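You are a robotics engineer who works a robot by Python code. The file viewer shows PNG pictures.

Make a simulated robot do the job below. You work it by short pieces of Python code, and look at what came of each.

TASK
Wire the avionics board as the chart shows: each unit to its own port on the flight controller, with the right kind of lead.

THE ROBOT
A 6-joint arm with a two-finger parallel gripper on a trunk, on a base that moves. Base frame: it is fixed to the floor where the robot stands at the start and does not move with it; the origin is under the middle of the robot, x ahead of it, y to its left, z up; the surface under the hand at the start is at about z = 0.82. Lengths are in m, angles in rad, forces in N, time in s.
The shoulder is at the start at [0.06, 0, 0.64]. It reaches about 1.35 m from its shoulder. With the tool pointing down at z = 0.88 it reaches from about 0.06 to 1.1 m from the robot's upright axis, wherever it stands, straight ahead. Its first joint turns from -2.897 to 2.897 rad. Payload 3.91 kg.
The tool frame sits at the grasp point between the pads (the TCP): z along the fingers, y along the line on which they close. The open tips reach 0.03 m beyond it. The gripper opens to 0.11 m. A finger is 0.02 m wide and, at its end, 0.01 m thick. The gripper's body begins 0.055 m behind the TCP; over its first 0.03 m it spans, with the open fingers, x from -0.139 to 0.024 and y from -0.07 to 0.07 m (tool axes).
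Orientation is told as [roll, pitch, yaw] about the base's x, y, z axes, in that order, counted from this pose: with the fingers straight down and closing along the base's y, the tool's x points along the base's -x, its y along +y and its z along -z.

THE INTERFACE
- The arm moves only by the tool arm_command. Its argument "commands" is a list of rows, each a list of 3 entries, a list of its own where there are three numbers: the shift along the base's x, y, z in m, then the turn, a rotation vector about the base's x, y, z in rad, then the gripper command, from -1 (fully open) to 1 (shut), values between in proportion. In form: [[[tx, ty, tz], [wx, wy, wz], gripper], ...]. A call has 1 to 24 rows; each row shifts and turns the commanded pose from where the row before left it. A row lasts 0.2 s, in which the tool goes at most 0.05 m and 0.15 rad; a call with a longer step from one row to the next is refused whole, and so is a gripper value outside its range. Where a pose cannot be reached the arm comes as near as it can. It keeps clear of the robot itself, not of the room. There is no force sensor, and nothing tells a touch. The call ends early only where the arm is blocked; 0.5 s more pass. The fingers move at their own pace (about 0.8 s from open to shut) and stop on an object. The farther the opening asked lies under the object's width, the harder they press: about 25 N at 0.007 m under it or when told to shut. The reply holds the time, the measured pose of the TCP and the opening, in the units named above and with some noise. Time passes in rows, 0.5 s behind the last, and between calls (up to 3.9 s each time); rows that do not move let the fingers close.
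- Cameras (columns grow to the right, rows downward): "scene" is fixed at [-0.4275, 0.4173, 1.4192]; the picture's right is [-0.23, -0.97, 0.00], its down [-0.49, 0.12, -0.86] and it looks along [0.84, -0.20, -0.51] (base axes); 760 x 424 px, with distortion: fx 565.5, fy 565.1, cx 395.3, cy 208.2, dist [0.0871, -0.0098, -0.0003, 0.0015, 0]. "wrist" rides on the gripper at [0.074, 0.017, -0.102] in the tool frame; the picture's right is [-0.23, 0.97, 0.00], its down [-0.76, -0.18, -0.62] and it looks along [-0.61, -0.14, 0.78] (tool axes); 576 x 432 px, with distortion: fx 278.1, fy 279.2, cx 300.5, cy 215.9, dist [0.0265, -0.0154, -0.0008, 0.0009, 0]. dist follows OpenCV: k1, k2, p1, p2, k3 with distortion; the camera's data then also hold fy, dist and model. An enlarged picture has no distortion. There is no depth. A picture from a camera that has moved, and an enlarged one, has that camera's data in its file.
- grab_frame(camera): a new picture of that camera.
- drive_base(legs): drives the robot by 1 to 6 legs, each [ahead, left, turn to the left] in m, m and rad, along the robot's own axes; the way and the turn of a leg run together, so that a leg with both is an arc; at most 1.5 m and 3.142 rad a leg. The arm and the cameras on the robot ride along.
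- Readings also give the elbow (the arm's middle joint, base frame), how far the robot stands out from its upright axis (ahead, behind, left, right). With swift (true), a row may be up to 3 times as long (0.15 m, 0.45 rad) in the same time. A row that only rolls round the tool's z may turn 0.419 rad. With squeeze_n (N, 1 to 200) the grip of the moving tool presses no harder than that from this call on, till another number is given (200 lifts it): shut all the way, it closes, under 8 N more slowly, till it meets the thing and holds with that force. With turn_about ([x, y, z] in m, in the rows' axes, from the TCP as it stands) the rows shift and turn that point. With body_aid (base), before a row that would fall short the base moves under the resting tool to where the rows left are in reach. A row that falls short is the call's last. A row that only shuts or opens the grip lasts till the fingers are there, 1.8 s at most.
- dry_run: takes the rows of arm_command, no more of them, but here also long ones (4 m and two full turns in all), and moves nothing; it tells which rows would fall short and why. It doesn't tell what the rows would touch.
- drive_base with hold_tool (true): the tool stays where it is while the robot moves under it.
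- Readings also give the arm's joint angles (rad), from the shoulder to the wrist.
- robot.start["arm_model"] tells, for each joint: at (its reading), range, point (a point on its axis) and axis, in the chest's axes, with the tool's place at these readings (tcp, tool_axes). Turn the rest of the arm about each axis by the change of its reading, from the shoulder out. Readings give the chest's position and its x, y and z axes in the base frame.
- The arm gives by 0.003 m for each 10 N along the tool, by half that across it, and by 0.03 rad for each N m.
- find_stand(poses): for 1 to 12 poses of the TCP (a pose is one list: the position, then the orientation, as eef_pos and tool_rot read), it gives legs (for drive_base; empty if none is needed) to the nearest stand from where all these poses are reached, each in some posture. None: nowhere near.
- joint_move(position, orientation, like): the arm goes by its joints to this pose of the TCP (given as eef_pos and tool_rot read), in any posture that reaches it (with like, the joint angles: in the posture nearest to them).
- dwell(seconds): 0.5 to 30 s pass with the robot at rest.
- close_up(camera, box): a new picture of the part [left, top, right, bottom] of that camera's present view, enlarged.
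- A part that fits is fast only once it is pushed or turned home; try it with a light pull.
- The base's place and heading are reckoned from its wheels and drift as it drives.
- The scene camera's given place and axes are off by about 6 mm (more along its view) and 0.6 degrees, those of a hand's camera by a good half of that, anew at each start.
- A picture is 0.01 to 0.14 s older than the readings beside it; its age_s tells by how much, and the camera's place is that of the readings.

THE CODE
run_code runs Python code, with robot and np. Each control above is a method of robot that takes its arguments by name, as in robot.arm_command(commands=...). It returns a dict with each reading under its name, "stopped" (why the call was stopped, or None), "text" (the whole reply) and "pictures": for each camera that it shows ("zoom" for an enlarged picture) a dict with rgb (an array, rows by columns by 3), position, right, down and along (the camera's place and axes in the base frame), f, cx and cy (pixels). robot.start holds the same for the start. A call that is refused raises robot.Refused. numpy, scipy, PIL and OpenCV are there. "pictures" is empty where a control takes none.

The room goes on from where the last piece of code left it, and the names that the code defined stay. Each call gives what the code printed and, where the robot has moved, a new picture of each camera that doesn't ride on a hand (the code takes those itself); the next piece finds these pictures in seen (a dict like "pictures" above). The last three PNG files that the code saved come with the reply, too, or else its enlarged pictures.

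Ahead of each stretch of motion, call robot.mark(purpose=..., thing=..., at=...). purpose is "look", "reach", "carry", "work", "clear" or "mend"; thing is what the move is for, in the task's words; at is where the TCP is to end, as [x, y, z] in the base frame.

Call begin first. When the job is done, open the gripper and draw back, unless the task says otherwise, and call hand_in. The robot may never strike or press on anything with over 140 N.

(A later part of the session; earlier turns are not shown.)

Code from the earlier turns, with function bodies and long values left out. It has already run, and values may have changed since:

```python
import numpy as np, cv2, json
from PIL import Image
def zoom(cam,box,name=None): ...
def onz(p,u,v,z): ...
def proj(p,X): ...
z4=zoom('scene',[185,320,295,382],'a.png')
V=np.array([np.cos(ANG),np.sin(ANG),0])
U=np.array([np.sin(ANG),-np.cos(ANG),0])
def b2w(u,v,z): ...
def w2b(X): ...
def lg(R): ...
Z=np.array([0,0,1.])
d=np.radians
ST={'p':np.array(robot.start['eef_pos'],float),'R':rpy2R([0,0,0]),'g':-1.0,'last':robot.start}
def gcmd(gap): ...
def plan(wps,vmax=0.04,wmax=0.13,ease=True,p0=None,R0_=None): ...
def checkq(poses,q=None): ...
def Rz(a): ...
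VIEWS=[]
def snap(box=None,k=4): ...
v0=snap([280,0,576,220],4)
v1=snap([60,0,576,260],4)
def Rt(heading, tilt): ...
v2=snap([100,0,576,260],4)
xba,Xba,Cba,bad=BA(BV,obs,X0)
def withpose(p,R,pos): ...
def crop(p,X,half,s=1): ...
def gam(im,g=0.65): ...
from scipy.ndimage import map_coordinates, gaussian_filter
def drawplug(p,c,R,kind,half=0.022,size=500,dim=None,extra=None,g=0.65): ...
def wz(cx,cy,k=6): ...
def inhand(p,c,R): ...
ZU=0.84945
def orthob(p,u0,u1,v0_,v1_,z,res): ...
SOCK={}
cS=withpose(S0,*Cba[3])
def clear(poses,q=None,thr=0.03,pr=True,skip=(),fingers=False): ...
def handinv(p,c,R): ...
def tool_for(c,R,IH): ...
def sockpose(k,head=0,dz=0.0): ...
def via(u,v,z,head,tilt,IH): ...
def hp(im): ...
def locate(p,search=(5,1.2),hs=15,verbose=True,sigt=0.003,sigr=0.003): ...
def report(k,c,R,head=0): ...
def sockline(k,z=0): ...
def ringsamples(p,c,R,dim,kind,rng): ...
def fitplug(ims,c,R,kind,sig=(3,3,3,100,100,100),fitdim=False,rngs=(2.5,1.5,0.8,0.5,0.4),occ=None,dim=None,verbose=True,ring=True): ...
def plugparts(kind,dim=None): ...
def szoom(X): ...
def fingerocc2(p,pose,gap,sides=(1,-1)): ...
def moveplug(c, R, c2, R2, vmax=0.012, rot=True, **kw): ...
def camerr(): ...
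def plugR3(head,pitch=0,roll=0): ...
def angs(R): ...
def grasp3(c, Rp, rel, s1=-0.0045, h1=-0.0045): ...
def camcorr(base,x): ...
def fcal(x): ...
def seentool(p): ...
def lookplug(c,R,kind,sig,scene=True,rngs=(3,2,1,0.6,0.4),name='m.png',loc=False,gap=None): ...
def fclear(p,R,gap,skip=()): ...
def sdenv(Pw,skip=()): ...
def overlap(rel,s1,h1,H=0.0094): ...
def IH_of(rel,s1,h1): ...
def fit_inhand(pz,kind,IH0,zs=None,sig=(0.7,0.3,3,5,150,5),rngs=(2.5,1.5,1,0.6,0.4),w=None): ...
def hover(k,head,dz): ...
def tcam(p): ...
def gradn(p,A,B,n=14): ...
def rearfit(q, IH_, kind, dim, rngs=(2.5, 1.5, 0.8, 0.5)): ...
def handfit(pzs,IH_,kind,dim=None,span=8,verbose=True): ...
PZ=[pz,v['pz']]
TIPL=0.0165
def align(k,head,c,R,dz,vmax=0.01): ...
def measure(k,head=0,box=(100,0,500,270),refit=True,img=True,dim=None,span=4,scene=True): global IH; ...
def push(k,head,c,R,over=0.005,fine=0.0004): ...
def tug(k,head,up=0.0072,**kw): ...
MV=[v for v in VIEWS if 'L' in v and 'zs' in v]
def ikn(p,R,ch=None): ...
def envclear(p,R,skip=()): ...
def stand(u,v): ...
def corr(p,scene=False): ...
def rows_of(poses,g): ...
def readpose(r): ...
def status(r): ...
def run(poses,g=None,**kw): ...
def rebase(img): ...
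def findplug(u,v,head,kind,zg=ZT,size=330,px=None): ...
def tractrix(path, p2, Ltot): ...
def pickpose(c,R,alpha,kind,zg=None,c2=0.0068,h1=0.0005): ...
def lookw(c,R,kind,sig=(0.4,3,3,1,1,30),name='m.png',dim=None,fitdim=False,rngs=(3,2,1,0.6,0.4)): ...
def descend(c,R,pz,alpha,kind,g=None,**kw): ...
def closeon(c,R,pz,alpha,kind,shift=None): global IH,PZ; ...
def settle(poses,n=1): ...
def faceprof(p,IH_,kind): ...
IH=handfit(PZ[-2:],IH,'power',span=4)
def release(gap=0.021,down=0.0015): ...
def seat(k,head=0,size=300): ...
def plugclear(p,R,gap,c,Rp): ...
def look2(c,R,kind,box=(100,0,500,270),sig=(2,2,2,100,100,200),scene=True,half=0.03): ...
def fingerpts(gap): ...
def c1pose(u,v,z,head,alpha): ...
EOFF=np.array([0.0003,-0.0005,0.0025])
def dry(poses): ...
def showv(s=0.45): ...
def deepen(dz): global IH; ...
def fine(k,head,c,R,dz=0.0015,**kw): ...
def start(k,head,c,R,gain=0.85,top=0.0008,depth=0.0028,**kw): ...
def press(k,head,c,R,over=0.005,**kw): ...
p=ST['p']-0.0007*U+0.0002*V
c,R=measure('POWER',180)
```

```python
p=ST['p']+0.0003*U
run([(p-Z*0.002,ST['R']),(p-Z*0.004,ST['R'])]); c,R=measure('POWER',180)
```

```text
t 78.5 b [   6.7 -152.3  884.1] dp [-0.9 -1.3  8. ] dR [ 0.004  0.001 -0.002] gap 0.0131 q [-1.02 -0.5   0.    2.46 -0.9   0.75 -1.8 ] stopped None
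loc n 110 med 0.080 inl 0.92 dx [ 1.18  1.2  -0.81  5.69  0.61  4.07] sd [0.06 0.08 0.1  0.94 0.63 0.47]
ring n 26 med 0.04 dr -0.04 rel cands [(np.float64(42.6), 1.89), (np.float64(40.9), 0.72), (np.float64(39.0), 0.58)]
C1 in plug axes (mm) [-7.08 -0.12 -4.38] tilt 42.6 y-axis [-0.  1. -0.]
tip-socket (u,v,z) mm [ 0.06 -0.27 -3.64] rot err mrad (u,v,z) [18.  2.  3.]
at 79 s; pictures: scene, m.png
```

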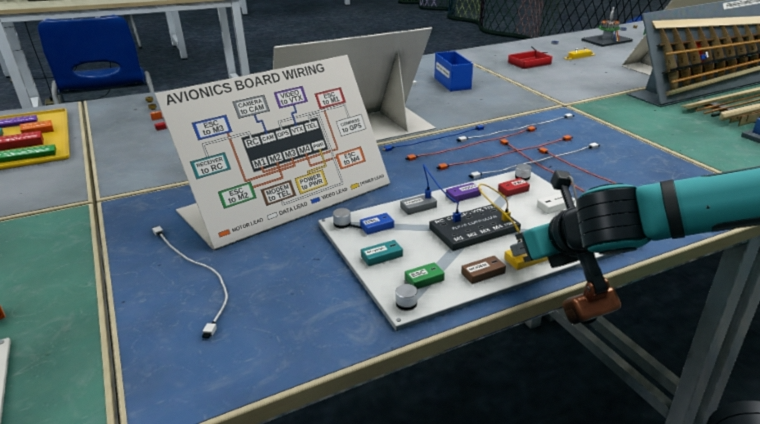

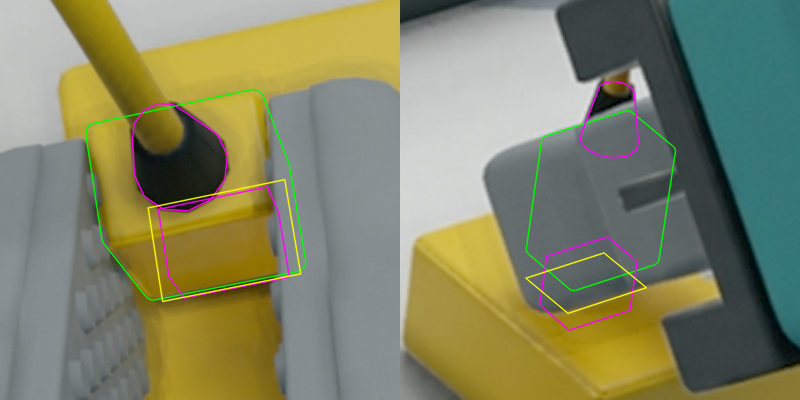

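```python
p=ST['p']
run([(p-Z*0.0025+0.0009*V,ST['R']),(p-Z*0.0055+0.0014*V,ST['R'])]); c,R=measure('POWER',180)
```

```text
t 79.1 b [   5.7 -151.3  879.1] dp [-1.6 -0.4  8.5] dR [ 0.002  0.002 -0.004] gap 0.0131 q [-1.02 -0.5   0.    2.46 -0.91  0.74 -1.79] stopped None
loc n 105 med 0.081 inl 0.90 dx [-0.73 -0.81 -0.43  4.35 -0.39  5.24] sd [0.06 0.07 0.1  0.91 0.65 0.48]
ring n 26 med 0.04 dr -0.04 rel cands [(np.float64(42.8), 1.06), (np.float64(40.9), 0.41), (np.float64(39.1), 0.4), (np.float64(46.4), 0.07)]
C1 in plug axes (mm) [-7.07 -0.12 -4.36] tilt 42.8 y-axis [-0.  1. -0.]
tip-socket (u,v,z) mm [-0.07 -0.05 -7.76] rot err mrad (u,v,z) [20.  1.  2.]
at 79 s; pictures: scene, m.png
```

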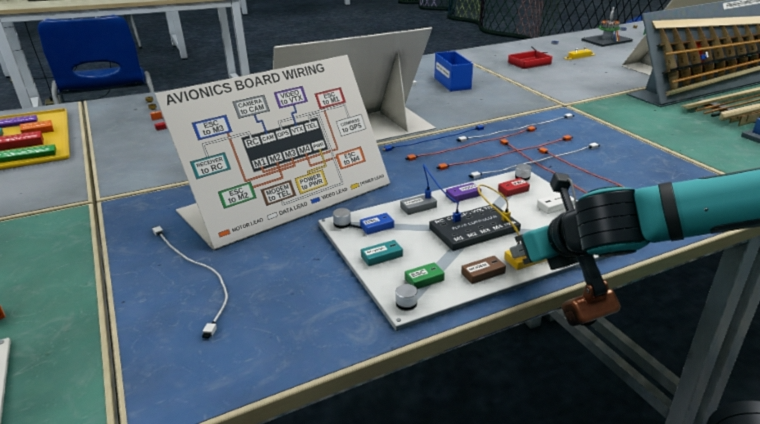

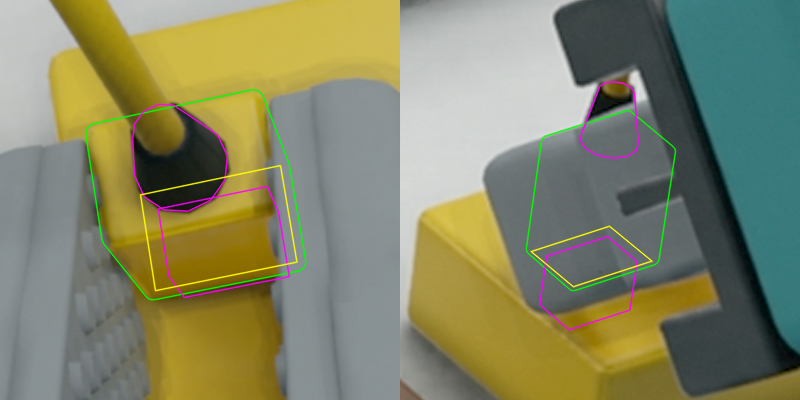

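```python
def tug(k,head,up=0.007,lat=0.0):
    d0=VIEWS[-1]['plug'][0][2]; h=Rz(d(head))@V
    run([(ST['p']+(Z*up+h*lat)*s,ST['R']) for s in (0.6,1.0)])
    c,R=measure(k,head,refit=False); pt,Rt_=seentool(VIEWS[-1]['pz'])
    print('rose %.2f'%((c[2]-d0)*1e3),'pull (mm of arm give) %.1f'%((ST['p']+ST['R']@[0,0,.03]+EOFF-pt-Rt_@[0,0,.03])[2]*1e3)); return c,R
c,R=tug('POWER',180,0.0075,0.0012)
PLUGGED=['CAM','CAMERA','PWR','POWER']
cW,RW,im=findplug(-.5098,-.0433,147,'data')
pg,Rg=pickpose(cW,RW,55,'data',c2=0.0063); print(envclear(pg,Rg))
wps=[(ST['p']-ST['R'][:,2]*0.04,ST['R'],0.02),(b2w(-.05,-.19,.97),Rt(176,-25)),(b2w(-.30,-.10,.98),Rt(160,20)),(b2w(-.475,-.012,.915),Rt(148,52)),(pg+Z*0.018-0.008*RW[:,0]-EOFF,Rg,0.025)]
poses=plan(wps); print(len(poses),checkq(poses)[1]); clear(poses,fingers=True,skip=('plug_POWER',))
IHk=IH; IH=IH_of(54,-0.005,-0.0043)
wpsB=[via(-.505,-.06,.865,150,47,IH),via(-.44,-.15,.90,165,20,IH),via(-.30,-.10,.915,178,-15,IH),via(-.205,-.025,.90,180,-33,IH),hover('RECEIVER',180,0.018),hover('RECEIVER',180,0.004)]
q=checkq(poses)[0][-1]; pb=plan(wpsB,p0=pg,R0_=Rg); print(len(pb),checkq(pb,q)[1]); clear(pb,q,fingers=True); tr=tractrix([p+R@IH[0] for p,R in pb],(-.542,.2875),0.353); IH=IHk
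```

```text
t 79.8 b [   5.8 -151.   879.4] dp [-0.1 -0.2  1.3] dR [ 0.001  0.012 -0.003] gap 0.0131 q [-1.02 -0.5   0.    2.46 -0.89  0.74 -1.81] stopped None
loc n 103 med 0.086 inl 0.90 dx [ 0.03  0.44 -0.31  4.96  1.37  5.62] sd [0.06 0.07 0.1  0.93 0.66 0.48]
C1 in plug axes (mm) [-7.07 -0.12 -4.36] tilt 42.8 y-axis [-0.  1. -0.]
tip-socket (u,v,z) mm [-0.06 -0.13 -7.7 ] rot err mrad (u,v,z) [11.  1.  2.]
rose 0.06 pull (mm of arm give) 2.7
fit n [78] [0] med 0.022 inl 1.00 dx [-0.05 -0.01  0.    0.01  0.03 -3.8 ] sd [0.08 0.04 0.01 1.   1.   8.36] dr 0.00 
data [-509.8  -43.3  824.5] [146.8   0.    0. ]
cam/table 8, body/table 37
21 [1.75408811 0.90931031 0.10340321 1.93655598 0.39841744 0.87916989]
clear: fingers/POWER 8@0, fingers/table 16@20, fingers/MODEM 17@0, cam/table 23@20, fingers/board 26@0 | q [-1.    0.53  0.    1.4   0.93  1.54 -1.99]
16 [1.6312053  1.38159552 0.50677543 1.9878769  0.46940455 0.95259555]
clear: fingers/RECEIVER 11@15, copper/motor0 19@15, copper/board 20@15, fingers/table 20@0, copper/green 25@15, fingers/board 29@15 | q [-1.05 -0.08  0.    2.06 -0.64  0.8  -1.96]
plug2 track [[-542, 288], [-534, 214], [-523, 152], [-517, 132], [-511, 122], [-499, 109], [-479, 97]] end [-467.   93.] cable min clear (np.float64(0.024392221121173355), 'RECEIVER', array([-467.,   93.]))
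at 80 s; pictures: scene, m.png
```

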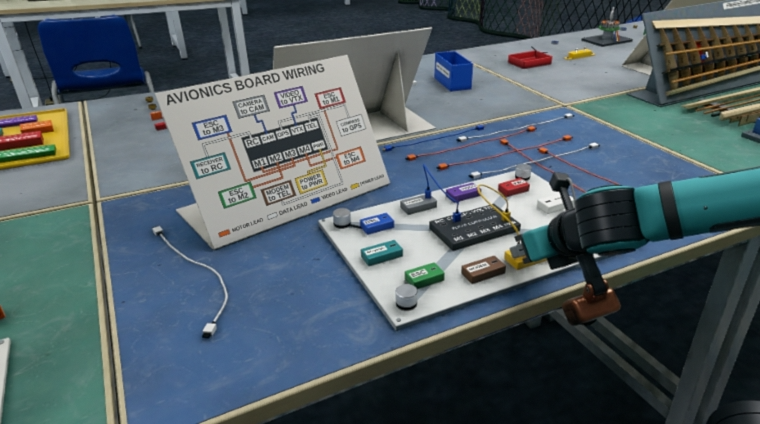

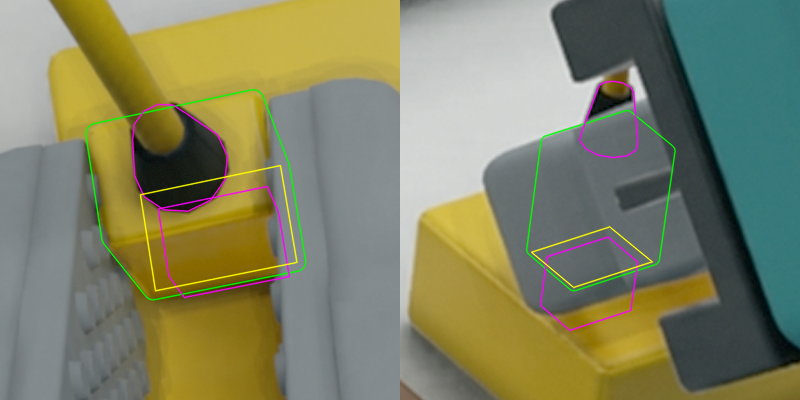

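```python
robot.mark(purpose='clear',thing='power lead plug in the power unit',at=[float(x) for x in wps[0][0]])
release(down=0.002)
robot.mark(purpose='reach',thing='data lead (left), near plug',at=[float(x) for x in pg])
poses=plan(wps); r=run(poses,[gcmd(0.021)]*5+[gcmd(0.027)]*(len(poses)-5))
Image.fromarray(np.hstack([seat('POWER'),seat('PWR'),seat('CAM'),seat('CAMERA',-30)])).save('a.png')
c,R,pz=lookw(cW,RW,'data',sig=(2,3,3,1,1,30)); print((seentool(pz)[0]-ST['p'])*1e3)
```

```text
t 80.4 b [   5.8 -154.5  880.1] dp [-3.5 -1.   4. ] dR [-0.     0.005 -0.002] gap 0.0209 q [-1.03 -0.5   0.    2.46 -0.9   0.75 -1.8 ] stopped None
t 85.9 b [-492.7  -19.8  862.1] dp [-3.  -0.8  1.2] dR [-0.008  0.004  0.   ] gap 0.0271 q [-1.01  0.52  0.    1.4   0.92  1.54 -1.98] stopped None
POWER face height -0.83 [ 0.24 -0.  ]
PWR face height -0.16 [-0.34  0.02]
CAM face height -0.18 [-0.15  0.02]
CAMERA face height 0.72 [-0.2   0.14]
fit n [75] [29] med 0.022 inl 0.99 dx [-0.54 -2.73 -0.68 -0.02 -0.11 -0.39] sd [0.68 0.09 0.15 1.   0.99 5.91] dr 0.00 
plug [-511.8  -41.3  823.8] [146.8  -0.   -0. ]
C1 in plug axes (mm) [-9.92  4.32 12.12] tilt 55.1 y-axis [-0.003  1.     0.01 ]
[-2.64450574 -0.81703932  0.37768142]
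at 86 s; pictures: scene, a.png, m.png
```

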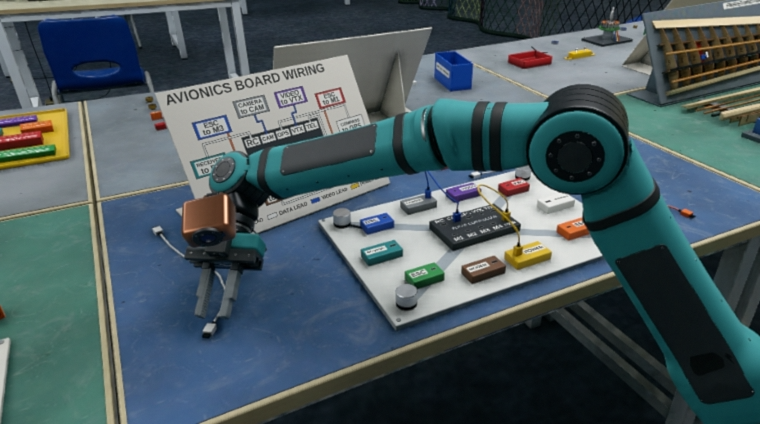

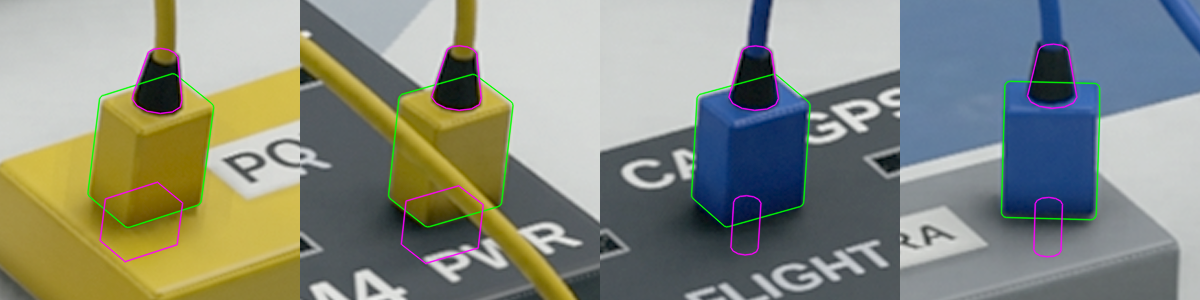

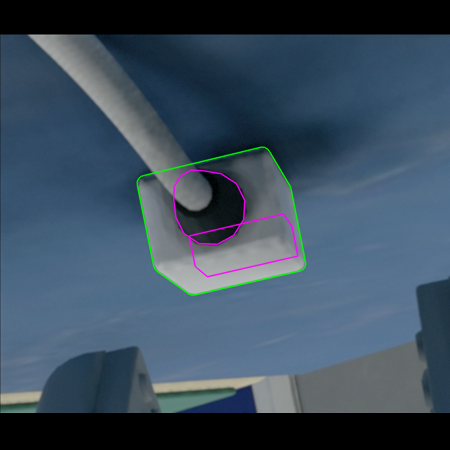

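```python
X=b2w(*SOCK['CAMERA'][:2],ZU+0.012); zn=szoom(X)
a=[gam(crop(p,X,55,4)['rgb']) for p in (MV[-2]['zs'],MV[-1]['zs'],zn)]
for im in a:
    for y in range(0,440,20): im[y,::4]=(255,255,0)
Image.fromarray(np.hstack(a)).save('a.png')
for p in (MV[-2]['zs'],MV[-1]['zs'],zn):
    q=crop(p,X,55,4); g=cv2.cvtColor(q['rgb'],cv2.COLOR_RGB2GRAY).astype(float); b=q['rgb'][...,2].astype(float)
    pr=gaussian_filter(b[:,212:228].mean(1),2); gr=np.abs(np.gradient(pr)); print([(i,round(gr[i],1)) for i in range(2,438) if gr[i]>gr[i-1] and gr[i]>=gr[i+1] and gr[i]>1.2], q['f']/((X-q['position'])@q['along'])*1e-3)
print(zn['position'],X,(X-zn['position'])/np.linalg.norm(X-zn['position']))
```

```text
[(80, np.float64(5.0)), (176, np.float64(9.9)), (191, np.float64(2.8)), (359, np.float64(1.7)), (383, np.float64(1.9))] 11.622562700779195
[(81, np.float64(5.3)), (175, np.float64(10.7)), (191, np.float64(2.8)), (332, np.float64(1.2)), (362, np.float64(1.8)), (386, np.float64(1.9)), (395, np.float64(1.3))] 11.622562700779195
[(80, np.float64(5.6)), (173, np.float64(10.7)), (189, np.float64(4.4)), (360, np.float64(2.3)), (381, np.float64(2.7)), (396, np.float64(1.7)), (411, np.float64(1.2))] 11.609254032135654
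[-0.43950835  0.41794133  1.42533434] [0.54496583 0.1138632  0.86145   ] [ 0.83815594 -0.25888429 -0.4800766 ]
at 86 s; pictures: a.png
```

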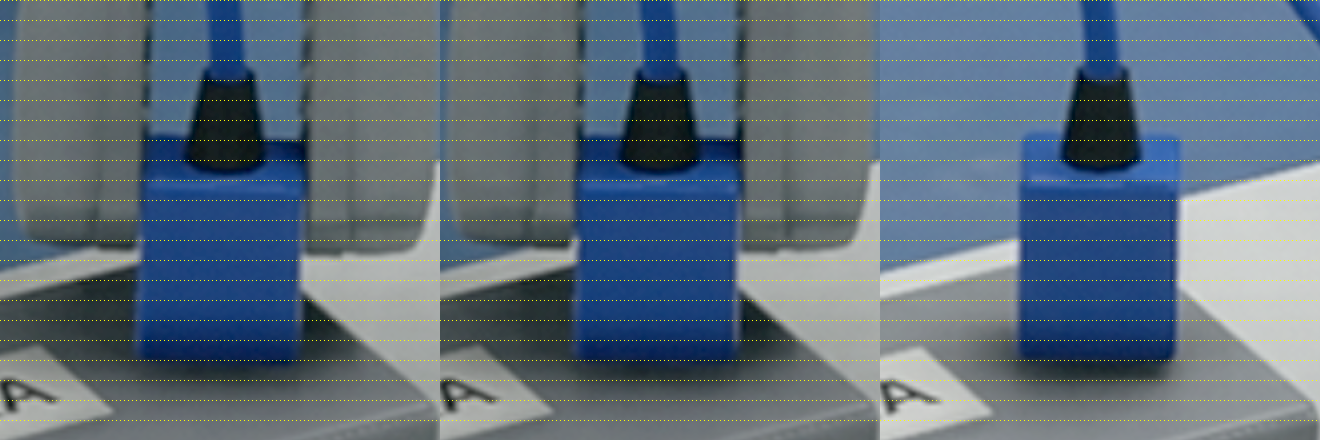

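```python
r=descend(c,R,pz,55,'data',c2=0.0063,h1=0.0004)
c,R,pz=lookw(c,R,'data',sig=(2,3,3,1,1,30),rngs=(2,1,0.6,0.4))
```

```text
t 86.7 b [-498.8  -19.5  845.7] dp [-1.  -0.2  1.5] dR [-0.004  0.008 -0.003] gap 0.0271 q [-1.01  0.53  0.    1.42  0.94  1.51 -2.  ] stopped None
fit n [61] [30] med 0.023 inl 0.99 dx [-0.19 -0.53  0.23  0.01 -0.09 -1.64] sd [0.83 0.1  0.11 1.   0.99 6.47] dr -0.00 
plug [-512.1  -40.9  824. ] [146.7  -0.    0. ]
C1 in plug axes (mm) [-5.99  0.18 -2.39] tilt 55.2 y-axis [ 0.004  1.    -0.004]
at 87 s; pictures: scene, m.png
```

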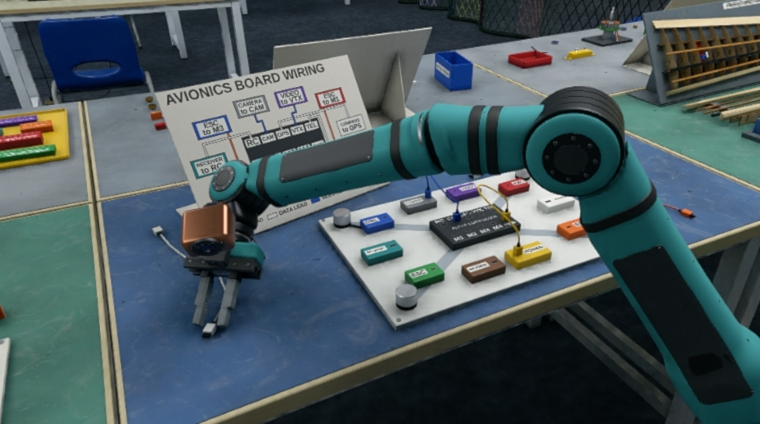

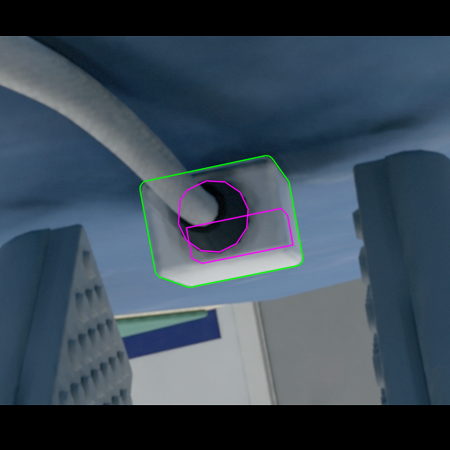

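```python
def settle_shift(c,R,pz,alpha,kind,**kw):
    pt,Rt_=seentool(pz); pg,Rg=pickpose(c,R,alpha,kind,**kw); return (pg+Rg@[0.01,0,0.03])-(pt+Rt_@[0.01,0,0.03])
def closeon(c,R,pz,alpha,kind,shift=None):
    global IH,PZ
    poses=[(ST['p'],ST['R'])]; g=[1.0]
    if shift is not None and np.linalg.norm(shift)>0.0006:
        p=ST['p']+shift; poses=[(p,ST['R'])]*3; g=[ST['g'],ST['g'],1.0]
    else: shift=np.zeros(3)
    IH0=handinv(pz,c,R); IH0=(IH0[0]-ST['R'].T@shift,IH0[1])
    run(poses,g); v=snap(); p=corr(wz(300,170,6)); PZ=[p]
    rel=np.degrees(np.arctan2(IH0[1][2,0],-IH0[1][2,2])); IH=handfit(PZ,(IH0[0]*[1,0,1],IH_of(rel,0,0)[1]),kind)
    pt,Rt_=seentool(p); c,R=pt+Rt_@IH[0],Rt_@IH[1]; inhand(p,c,R)
    Image.fromarray(drawplug(p,c,R,kind,half=0.016,size=400)).save('m.png')
sh=settle_shift(c,R,pz,55,'data',c2=0.0061,h1=0.0005); print(sh*1e3)
closeon(c,R,pz,55,'data',sh)
```

```text
[-0.51725833  0.37464706 -2.08365667]
t 87.7 b [-499.8  -20.2  845. ] dp [-1.4  0.2  2.8] dR [-0.003  0.01  -0.004] gap 0.0133 q [-1.01  0.53  0.    1.42  0.94  1.51 -2.01] stopped None
ring n 29 med 0.05 dr -0.00 rel cands [(np.float64(55.0), 1.86), (np.float64(58.1), 0.33), (np.float64(57.3), 0.32), (np.float64(57.0), 0.3)]
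C1 in plug axes (mm) [-5.39 -0.2  -4.42] tilt 55.0 y-axis [-0.  1. -0.]
at 88 s; pictures: scene, m.png
```

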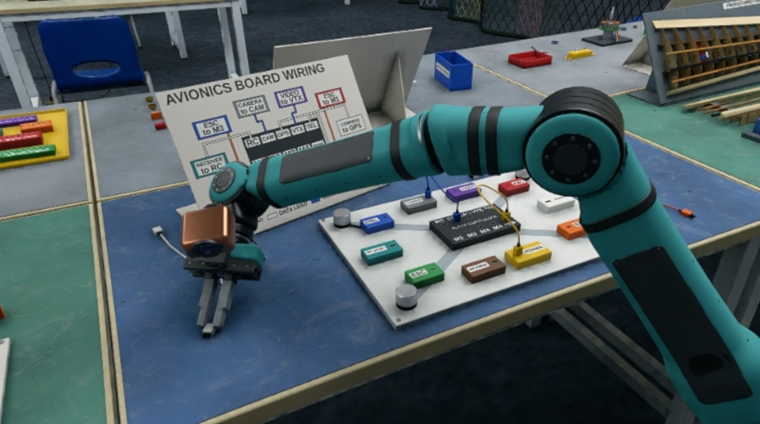

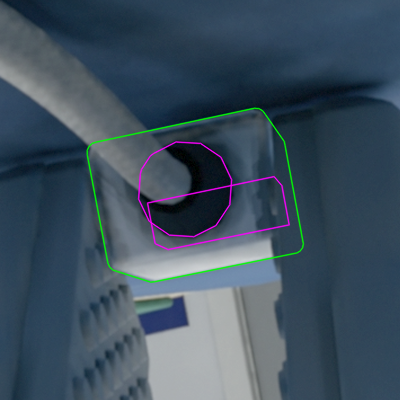

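```python
def carry(wps,k,head,vmax=0.035,hz=0.004,skip=(),go_=True,p2=None,L=None,minc=0.004):
    wps=wps+[(*hover(k,head,hz+0.012),0.025),(*hover(k,head,hz),0.008)]
    pb=plan(wps,vmax=vmax); qs,m=checkq(pb); print(len(pb),np.round(m,2)); res=clear(pb,fingers=True,skip=skip); print('seated:',envclear(*tool_for(*sockpose(k,head),IH),skip))
    if p2 is not None: tractrix([p+R@IH[0] for p,R in pb],p2,L)
    assert m.min()>0.03 and min([a for (kk,o),(a,n) in res.items() if n>0]+[1])>minc
    if go_:
        robot.mark(purpose='carry',thing='lead plug to '+k,at=[float(x) for x in hover(k,head,-0.0075)[0]]); run(settle(pb,2))
    return pb
carry([via(-.505,-.06,.865,150,47,IH),via(-.44,-.15,.90,165,20,IH),via(-.30,-.10,.915,178,-15,IH),via(-.205,-.025,.90,180,-33,IH)],'RECEIVER',180)
c,R=measure('RECEIVER',180); showv()
```

```text
19 [1.63 1.39 0.51 1.98 0.47 0.96]
clear: fingers/RECEIVER 12@18, fingers/table 14@0, copper/motor0 20@18, copper/board 23@18, copper/green 27@18, cam/table 29@0 | q [-1.04 -0.07  0.    2.05 -0.61  0.81 -1.98]
seated: copper/board 14, copper/motor0 18
t 92.2 b [-175.2  -19.9  893.9] dp [1.  0.2 2.2] dR [-0.005  0.004 -0.003] gap 0.0132 q [-1.04 -0.07  0.    2.05 -0.6   0.82 -1.99] stopped None
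loc n 20 med 0.031 inl 1.00 dx [-1.42  0.03  0.94  0.87 -1.15  2.1 ] sd [0.15 0.19 0.27 2.34 2.41 1.06]
ring n 30 med 0.04 dr -0.06 rel cands [(np.float64(54.5), 2.14), (np.float64(55.7), 0.18), (np.float64(57.6), 0.18), (np.float64(57.2), 0.17)]
C1 in plug axes (mm) [-5.41 -0.19 -4.31] tilt 54.5 y-axis [-0.  1.  0.]
tip-socket (u,v,z) mm [ 0.55 -0.68  2.2 ] rot err mrad (u,v,z) [-11.  -6.  -1.]
at 92 s; pictures: scene, m.png, a.png
```

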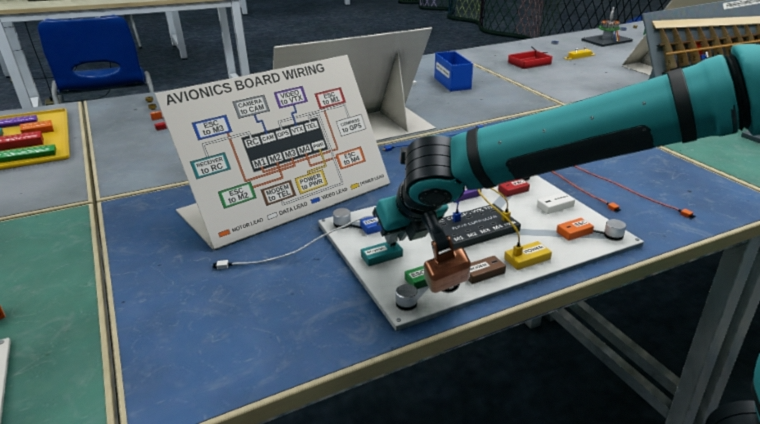

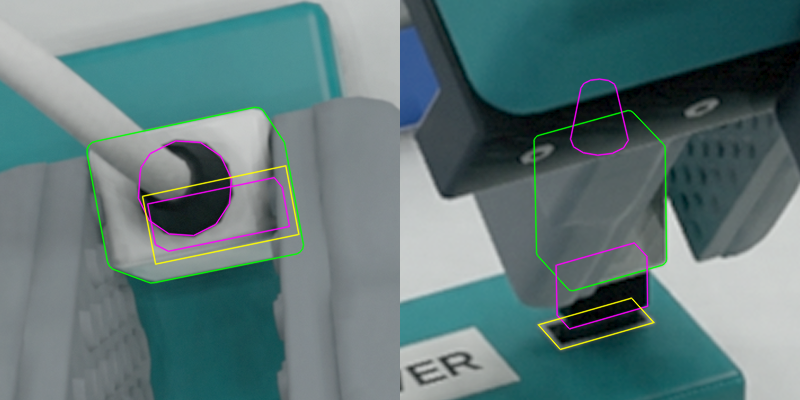

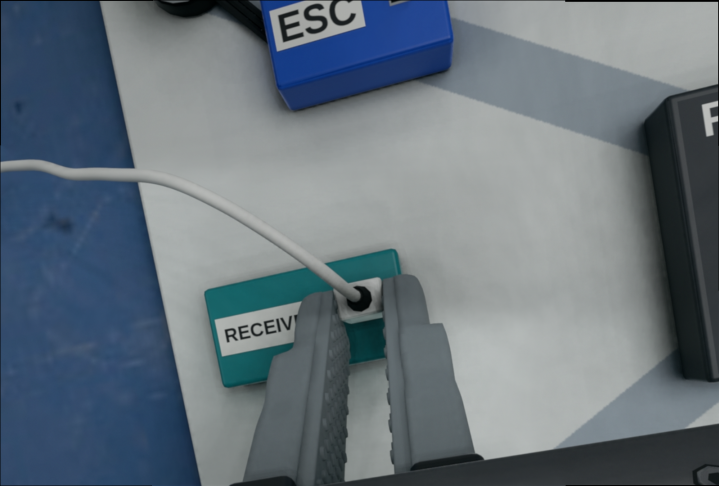

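```python
def start(k,head,c,R,gain=0.9,top=0.0007,depth=0.004,**kw):
    p,R2,_=align(k,head,c,R,top); e=(c+R[:,0]*TIPL-b2w(*SOCK[k][:2],ZU))*[1,1,0]; p=p+(1-gain)*e; h=Rz(d(head))@V
    robot.mark(purpose='work',thing='push the plug home in '+k,at=[float(x) for x in p-Z*(top+0.0076)])
    ST['zfree']=p[2]-top-0.0076
    run([(p,R2),(p-Z*0.0015,R2),(p-Z*(top+depth)-0.0003*h,R2)]); return measure(k,head,**kw)
def press(k,head,over=0.0058,**kw):
    dz=ST['p'][2]-(ST['zfree']-over); p=ST['p']; h=Rz(d(head))@V
    run([(p-(Z*dz+0.001*h)*s,ST['R']) for s in (0.3,0.7,1.0)]); return measure(k,head,**kw)
def tipof(k,c,R): return (w2b(c+R[:,0]*TIPL)-[SOCK[k][0],SOCK[k][1],ZU])*1e3
c,R=start('RECEIVER',180,c,R)
if tipof('RECEIVER',c,R)[2]<-1.6: c,R=press('RECEIVER',180)
```

```text
t 93.0 b [-175.6  -21.2  890.9] dp [-0.7  0.   5.7] dR [ 0.003 -0.002 -0.005] gap 0.0132 q [-1.04 -0.08  0.    2.06 -0.63  0.8  -1.96] stopped None
loc n 19 med 0.030 inl 1.00 dx [-2.18 -0.15  0.11 -0.33 -0.71  2.82] sd [0.17 0.19 0.34 2.84 2.71 1.28]
ring n 30 med 0.04 dr -0.06 rel cands [(np.float64(54.4), 2.57), (np.float64(51.2), 0.14), (np.float64(57.6), 0.13), (np.float64(57.2), 0.12)]
C1 in plug axes (mm) [-5.42 -0.19 -4.31] tilt 54.4 y-axis [-0.  1. -0.]
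tip-socket (u,v,z) mm [ 0.21 -0.69 -0.61] rot err mrad (u,v,z) [ 4.  5. -1.]
at 93 s; pictures: scene, m.png
```

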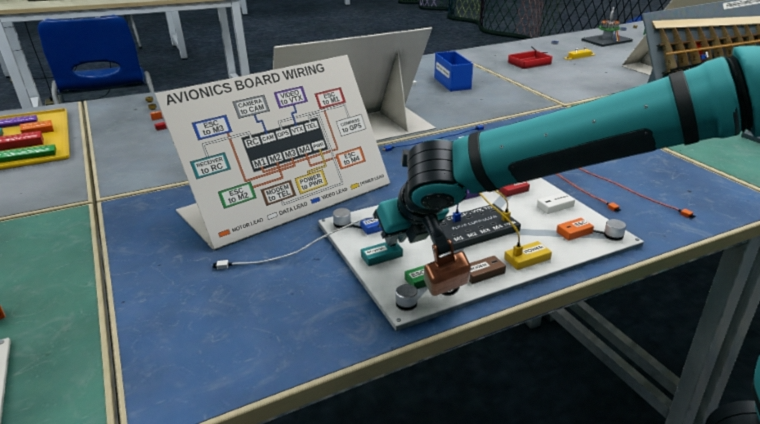

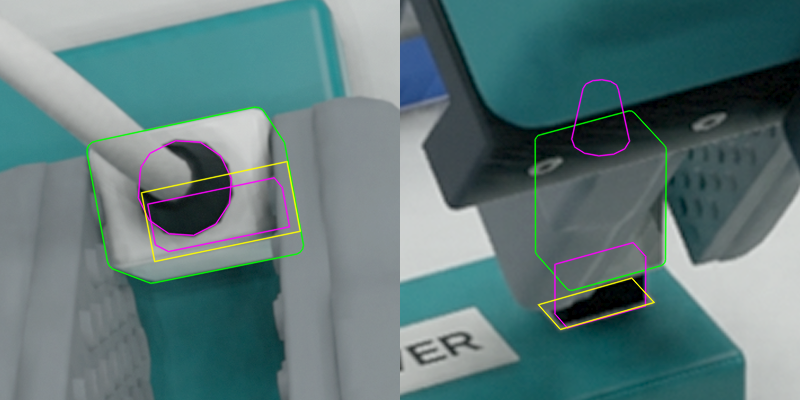

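```python
def offs(n=3):
    for v in [v for v in VIEWS if 'L' in v][-n:]:
        pt,Rt_=seentool(withpose(v['base'],*v['L'])); a=np.array([0,0,0.045])
        print(' off',np.round(np.array([U,V,Z])@((pt+Rt_@a)-(v['cmd'][0]+v['cmd'][1]@a))*1e3,2),np.round(np.array([U,V,Z])@lg(Rt_@v['cmd'][1].T)*1e3,1))
offs(2)
def retry(k,head,c,R,gain=1.2,up=0.0035,**kw):
    e=(c+R[:,0]*TIPL-b2w(*SOCK[k][:2],ZU))*[1,1,0]; p=ST['p']-gain*e
    run([(ST['p']+Z*up,ST['R']),(p+Z*up,ST['R']),(p+Z*up*0.5,ST['R']),(p,ST['R'])]); return measure(k,head,**kw)
c,R=retry('RECEIVER',180,c,R); offs(1)
if tipof('RECEIVER',c,R)[2]<-1.6: c,R=press('RECEIVER',180); offs(1)
```

```text
off [ 1.11 -0.41  0.67] [-2.4 -5.9 -1.3]
 off [ 1.29 -1.31  4.09] [ 3.5 -1.3 -2.1]
t 94.1 b [-176.   -21.   891.8] dp [-1.3 -0.   6.6] dR [ 0.002  0.003 -0.005] gap 0.0132 q [-1.04 -0.08  0.    2.06 -0.62  0.8  -1.97] stopped None
loc n 20 med 0.025 inl 1.00 dx [-1.01 -1.31 -0.17 -0.44 -0.26  1.45] sd [0.17 0.19 0.33 2.83 2.69 1.24]
ring n 30 med 0.04 dr -0.05 rel cands [(np.float64(54.4), 2.59), (np.float64(57.6), 0.15), (np.float64(51.2), 0.15), (np.float64(52.5), 0.01)]
C1 in plug axes (mm) [-5.42 -0.18 -4.31] tilt 54.4 y-axis [-0.  1. -0.]
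tip-socket (u,v,z) mm [ 0.66 -0.62 -0.02] rot err mrad (u,v,z) [ 1.  7. -0.]
 off [ 2.   -2.05  4.66] [ 0.2  0.8 -1.6]
at 94 s; pictures: scene, m.png
```

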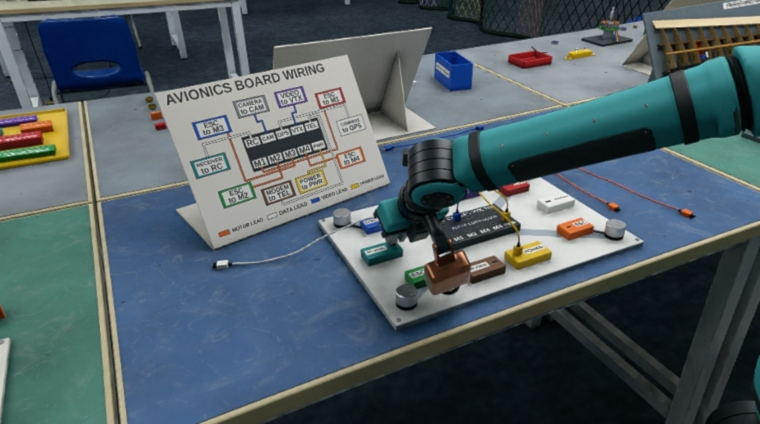

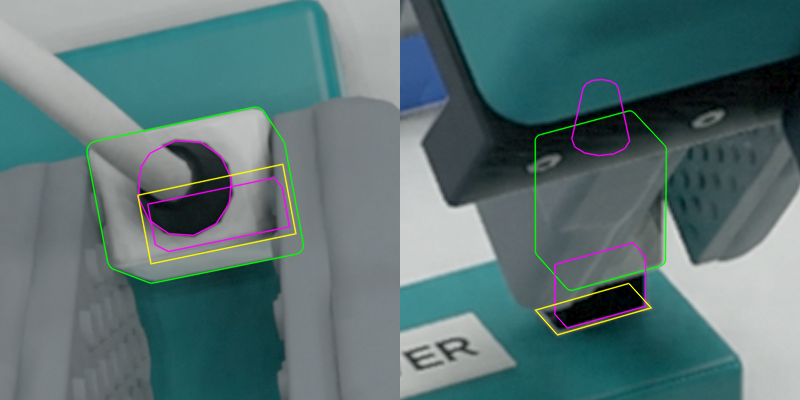

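```python
def slide(k,head,c,R,over=0.0009,up=0.0016,**kw):
    e=(c+R[:,0]*TIPL-b2w(*SOCK[k][:2],ZU))*[1,1,0]; m=-e*(1+over/np.linalg.norm(e)); p=ST['p']
    run([(p+Z*up+m*0.4,ST['R']),(p+Z*up+m,ST['R']),(p+Z*up+m,ST['R']),(p+m,ST['R'])]); return measure(k,head,**kw)
c,R=slide('RECEIVER',180,c,R); offs(1)
```

```text
t 95.1 b [-176.7  -20.5  890.2] dp [-1.9 -0.8  5. ] dR [-0.001  0.006 -0.006] gap 0.0132 q [-1.04 -0.08  0.    2.05 -0.62  0.81 -1.97] stopped None
loc n 19 med 0.031 inl 1.00 dx [-2.02 -1.15  0.13 -0.28 -0.38  1.64] sd [0.17 0.19 0.33 2.85 2.71 1.27]
ring n 30 med 0.04 dr -0.05 rel cands [(np.float64(54.4), 2.51), (np.float64(57.7), 0.14), (np.float64(51.2), 0.13), (np.float64(56.9), 0.12)]
C1 in plug axes (mm) [-5.42 -0.2  -4.31] tilt 54.4 y-axis [-0.  1. -0.]
tip-socket (u,v,z) mm [-0.32 -0.6  -0.04] rot err mrad (u,v,z) [-2.  3. -2.]
 off [ 2.33 -3.25  4.63] [-2.7 -2.5 -3. ]
at 95 s; pictures: scene, m.png
```

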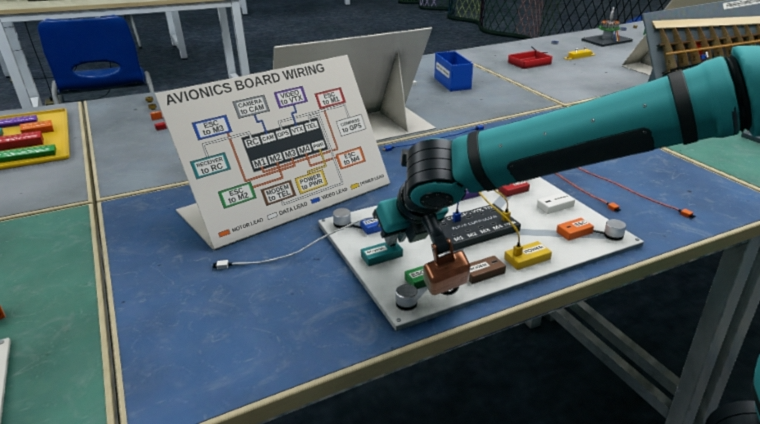

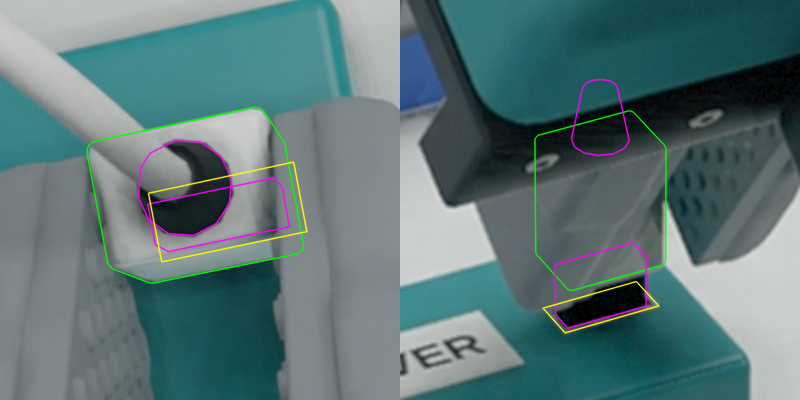

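```python
LV=[v for v in VIEWS if 'L' in v and 'img' in v]
X=b2w(*SOCK['RECEIVER'][:2],ZU)
a=[gam(crop(v['zs'],X,32,5)['rgb'],0.5) for v in LV[-4:]]
Image.fromarray(np.hstack(a)).save('a.png')
def sockcen(p,k,res=0.0001):
    u,v,kind=SOCK[k]; g=hp(orthob(p,u-0.012,u+0.012,v-0.012,v+0.012,ZU,res)); cx=cy=120.
    if g.min()==0: return None
    a,b={'data':(76,40),'motor':(60,38),'video':(42,42),'power':(68,50)}[kind]
    g=cv2.GaussianBlur(g,(0,0),1.5); g=g-cv2.GaussianBlur(g,(0,0),6)
    for it in range(3):
        T_=cv2.getRectSubPix(g,(2*a+1,2*b+1),(cx,cy))[::-1,::-1].copy(); S_=cv2.getRectSubPix(g,(2*a+41,2*b+41),(cx,cy))
        m=cv2.matchTemplate(S_,T_,cv2.TM_CCOEFF_NORMED); j,i=np.unravel_index(m.argmax(),m.shape); cx+=(i-20)/2; cy+=(j-20)/2
    return ((cx-120)*res*1e3,-(cy-120)*res*1e3) if m.max()>0.9 and abs(cx-120)<12 and abs(cy-120)<12 else None
for k in SOCK:
    o=[sockcen(withpose(v['img'],*v['L']),k) for v in LV]; o=np.array([x for x in o if x]); o2=[sockcen(v['cimg'],k) for v in (v0,v1,v2)]
    print(k,len(o),np.round(np.median(o,0),2) if len(o) else '',np.round(o.std(0),2) if len(o) else '',[np.round(x,2).tolist() for x in o2 if x])
```

```text
RC 0   [[-0.3, -0.3], [0.0, -0.4]]
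CAM 0   [[-0.3, -0.3]]
GPS 4 [-0.4 -1.1] [0.   0.02] []
VTX 13 [-0.35 -0.7 ] [0.14 0.15] [[-0.45, -0.3]]
TEL 7 [-0.45 -0.4 ] [0.11 0.09] [[-0.4, -0.2], [-0.2, -0.15]]
M1 18 [-0.5 -0.5] [0.14 0.28] [[-0.25, -0.25], [0.05, -0.4]]
M2 18 [-0.5  -0.55] [0.15 0.3 ] [[-0.25, -0.25]]
M3 17 [-0.45 -0.55] [0.15 0.3 ] [[-0.25, -0.3]]
M4 10 [-0.3  -0.85] [0.16 0.22] [[-0.3, -0.35]]
PWR 0   [[-0.25, -0.3]]
blue 0   [[-0.3, -0.3]]
CAMERA 0   [[-0.4, -0.2], [-0.25, -0.2]]
VIDEO 3 [-0.05 -0.55] [0.02 0.  ] [[-0.3, -0.15]]
red 0   [[-0.5, -0.4], [-0.3, -0.35]]
COMPASS 0   [[-0.4, -0.35]]
orange 0   [[-0.25, -0.3]]
POWER 0   [[-0.2, -0.2]]
MODEM 7 [-0.15 -0.15] [0.02 0.02] [[-0.15, -0.15]]
green 4 [-0.5  -0.43] [0.19 0.22] []
RECEIVER 1 [-0.85 -0.3 ] [0. 0.] [[-0.25, -0.25], [0.0, -0.3]]
at 95 s; pictures: a.png
```

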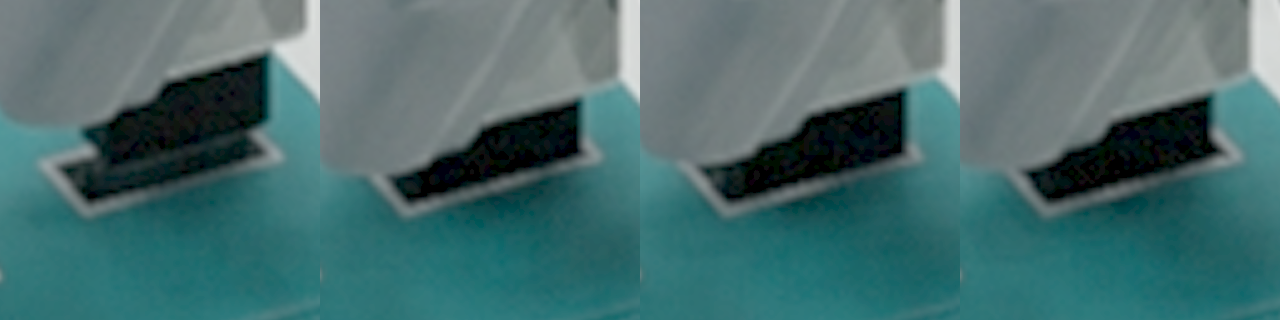

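```python
SOCK_raw=dict(SOCK)
for k,(u,v,kind) in SOCK_raw.items():
    fc=abs(u)<0.07 and abs(v)<0.03
    SOCK[k]=(u+(-0.00042 if fc else -0.00022),v+(-0.0006 if fc else -0.0003),kind)
p=ST['p']+0.001*U-0.002*V
run([(p+Z*0.001,ST['R']),(p,ST['R']),(p-Z*0.0015,ST['R'])]); c,R=measure('RECEIVER',180); offs(1)
```

```text
t 95.8 b [-175.8  -22.   888.8] dp [-1.4 -0.6  5.1] dR [ 0.003 -0.004 -0.003] gap 0.0132 q [-1.05 -0.08  0.    2.06 -0.63  0.8  -1.96] stopped None
loc n 19 med 0.031 inl 1.00 dx [-1.76 -0.58 -0.05 -0.36 -0.44  1.85] sd [0.17 0.19 0.33 2.84 2.7  1.28]
ring n 30 med 0.04 dr -0.06 rel cands [(np.float64(54.3), 2.51), (np.float64(58.0), 0.16), (np.float64(51.1), 0.14), (np.float64(53.1), 0.08)]
C1 in plug axes (mm) [-5.42 -0.18 -4.32] tilt 54.3 y-axis [-0.  1.  0.]
tip-socket (u,v,z) mm [ 0.3  -0.41 -0.86] rot err mrad (u,v,z) [6. 6. 1.]
 off [ 1.74 -1.36  5.35] [ 6.9  0.5 -0.5]
at 96 s; pictures: scene, m.png
```

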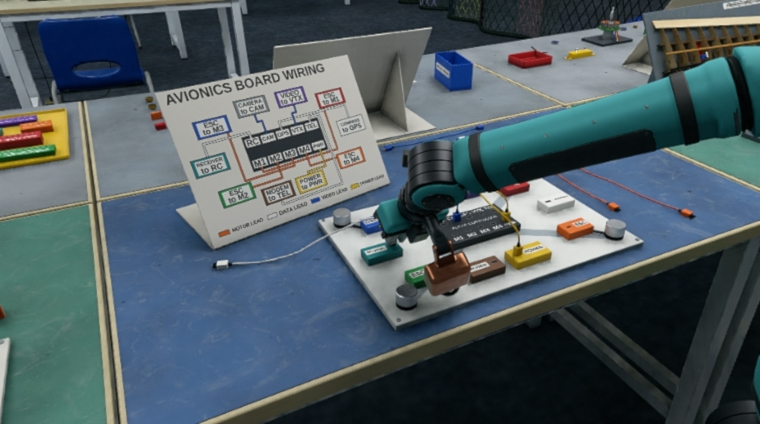

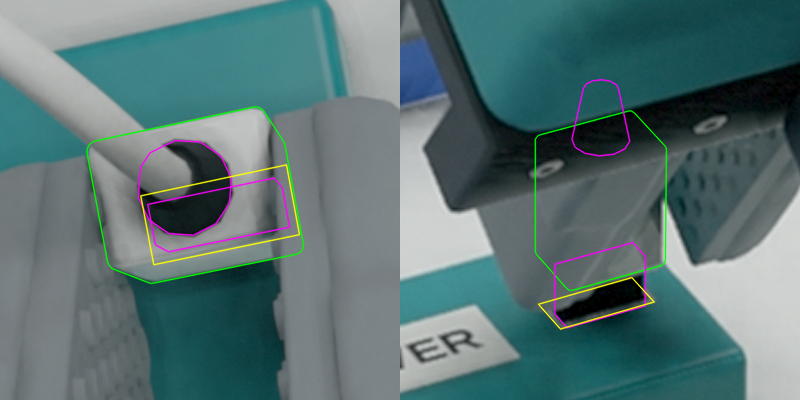

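```python
LV=[v for v in VIEWS if 'L' in v and 'img' in v]
cs=[crop(v['zs'],X,50,4) for v in LV[-5:]]; gs=[hp(gam(c_['rgb'],0.5)) for c_ in cs]
T_=gs[-1][60:190,120:300]; q=cs[-1]; J=np.stack([(proj(q,X+e*1e-3)-proj(q,X))[0] for e in (U,V,Z)],1)
for v,g in zip(LV[-5:],gs):
    m=cv2.matchTemplate(g,T_,cv2.TM_CCOEFF_NORMED); j,i=np.unravel_index(m.argmax(),m.shape); t=tipof('RECEIVER',*v['plug'])-tipof('RECEIVER',*LV[-1]['plug'])
    print(i-120,j-60,np.round(J@t,1),'dz from scene %.2f'%((j-60-J[1,:2]@t[:2])/J[1,2]),'wrist',np.round(t,2))
w2=withpose(zoom('scene',[160,230,286,300]),*Cba[3]); Xw=onz(cS,220,265,0.825)
a=crop(w2,Xw,45,5)['rgb']; b=crop(szoom(b2w(.145,.205,.825)),b2w(.138,.205,.825),45,5)['rgb']; c_=crop(withpose(z4,*Cba[3]),b2w(-.520,-.070,.825),45,5)['rgb']
Image.fromarray(np.hstack([gam(x,0.4) for x in (a,b,c_)])).save('a.png')
im=[gam(orthob(withpose(v['img'],*v['L']),SOCK[k][0]-.01,SOCK[k][0]+.01,SOCK[k][1]-.007,SOCK[k][1]+.007,ZU+0.0003,0.00005),0.5) for v,k in ((LV[0],'RC'),(LV[0],'TEL'),(LV[0],'M2'))]
Image.fromarray(np.hstack(im)).save('b.png')
```

```text
7 -39 [  5.2 -35.6] dz from scene 3.37 wrist [0.47 0.04 3.07]
3 -4 [ 1.3 -3.4] dz from scene 0.31 wrist [0.13 0.03 0.26]
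7 -12 [  6.2 -11.9] dz from scene 0.85 wrist [0.58 0.1  0.84]
-5 -7 [-5.5 -8.5] dz from scene 0.69 wrist [-0.4   0.11  0.83]
0 0 [0. 0.] dz from scene -0.00 wrist [0. 0. 0.]
at 96 s; pictures: a.png, b.png
```

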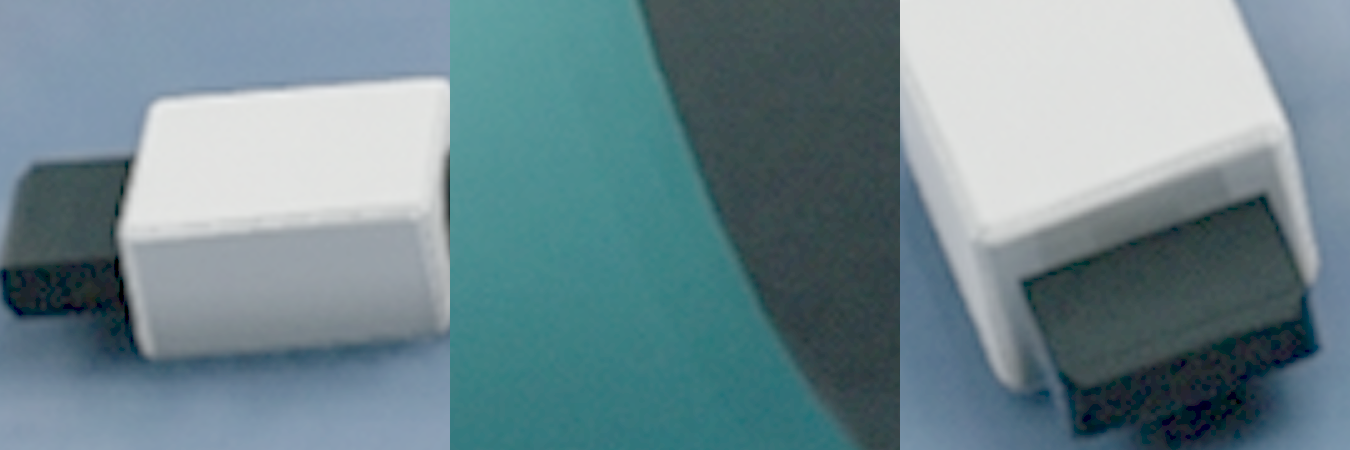

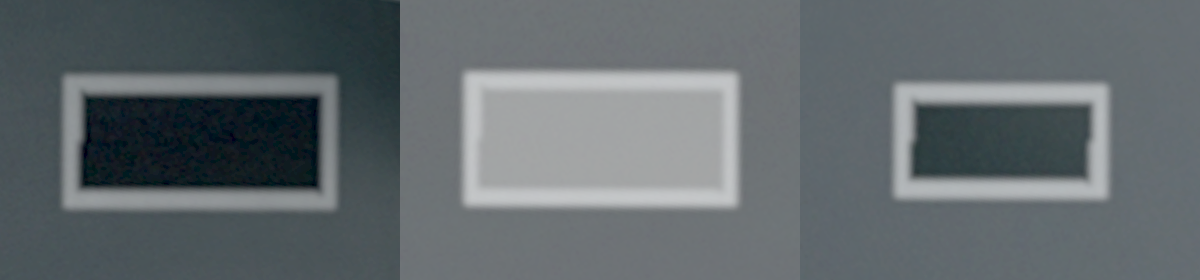

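```python
p=ST['p']-0.001*V
run([(p,ST['R']),(p-Z*0.0015,ST['R'])]); c,R=measure('RECEIVER',180); offs(1)
```

```text
t 96.5 b [-176.4  -22.4  888.7] dp [-1.   0.1  6.5] dR [ 0.005 -0.008 -0.005] gap 0.0133 q [-1.05 -0.08  0.    2.06 -0.64  0.79 -1.94] stopped None
loc n 19 med 0.030 inl 1.00 dx [-0.99  0.24  0.85 -0.14 -0.25  1.29] sd [0.16 0.19 0.34 2.83 2.68 1.26]
ring n 30 med 0.04 dr -0.05 rel cands [(np.float64(54.5), 2.37), (np.float64(58.0), 0.18), (np.float64(56.8), 0.14), (np.float64(51.2), 0.14)]
C1 in plug axes (mm) [-5.41 -0.18 -4.31] tilt 54.5 y-axis [-0.  1. -0.]
tip-socket (u,v,z) mm [ 0.3  -0.55 -2.24] rot err mrad (u,v,z) [16.  5. -1.]
 off [ 1.74 -0.61  5.51] [13.8 -0.7 -2.4]
at 97 s; pictures: scene, m.png
```

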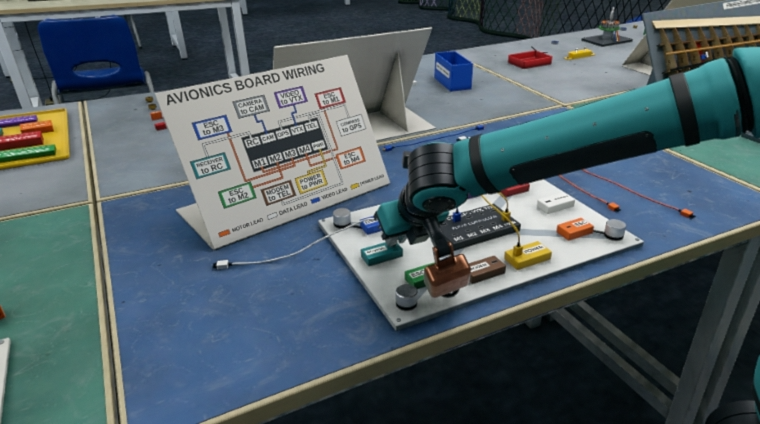

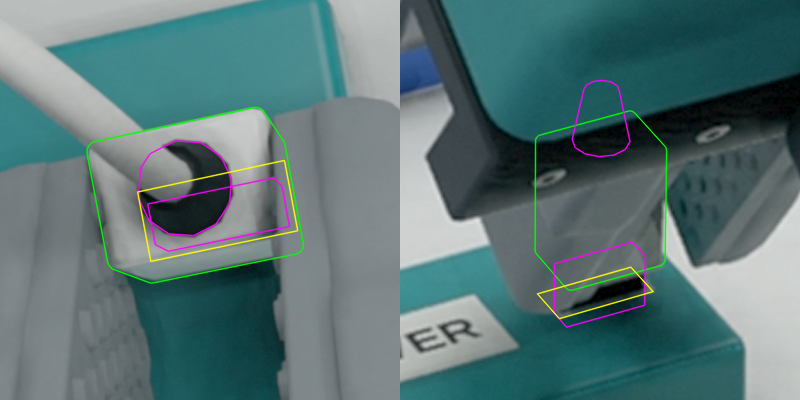

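```python
p=ST['p']+0.0008*V+0.0003*U
run([(p-Z*0.003,ST['R']),(p-Z*0.0055,ST['R']),(p-Z*0.007,ST['R'])]); c,R=measure('RECEIVER',180); offs(1)
```

```text
t 97.3 b [-177.5  -21.5  884.3] dp [-1.2  1.5  9.1] dR [ 0.005 -0.008 -0.005] gap 0.0132 q [-1.05 -0.07  0.    2.07 -0.65  0.79 -1.94] stopped None
loc n 12 med 0.032 inl 1.00 dx [-0.87 -1.   -0.13 -0.27 -1.04  3.49] sd [0.15 0.18 0.37 2.93 2.71 1.47]
ring n 30 med 0.04 dr -0.05 rel cands [(np.float64(55.2), 1.88), (np.float64(54.3), 0.32), (np.float64(58.1), 0.25), (np.float64(51.1), 0.14)]
C1 in plug axes (mm) [-5.36 -0.19 -4.27] tilt 55.2 y-axis [-0.  1. -0.]
tip-socket (u,v,z) mm [ 0.33 -0.39 -6.83] rot err mrad (u,v,z) [27.  5. -1.]
 off [ 1.47 -1.55  7.9 ] [12.6 -0.6 -2.1]
at 97 s; pictures: scene, m.png
```

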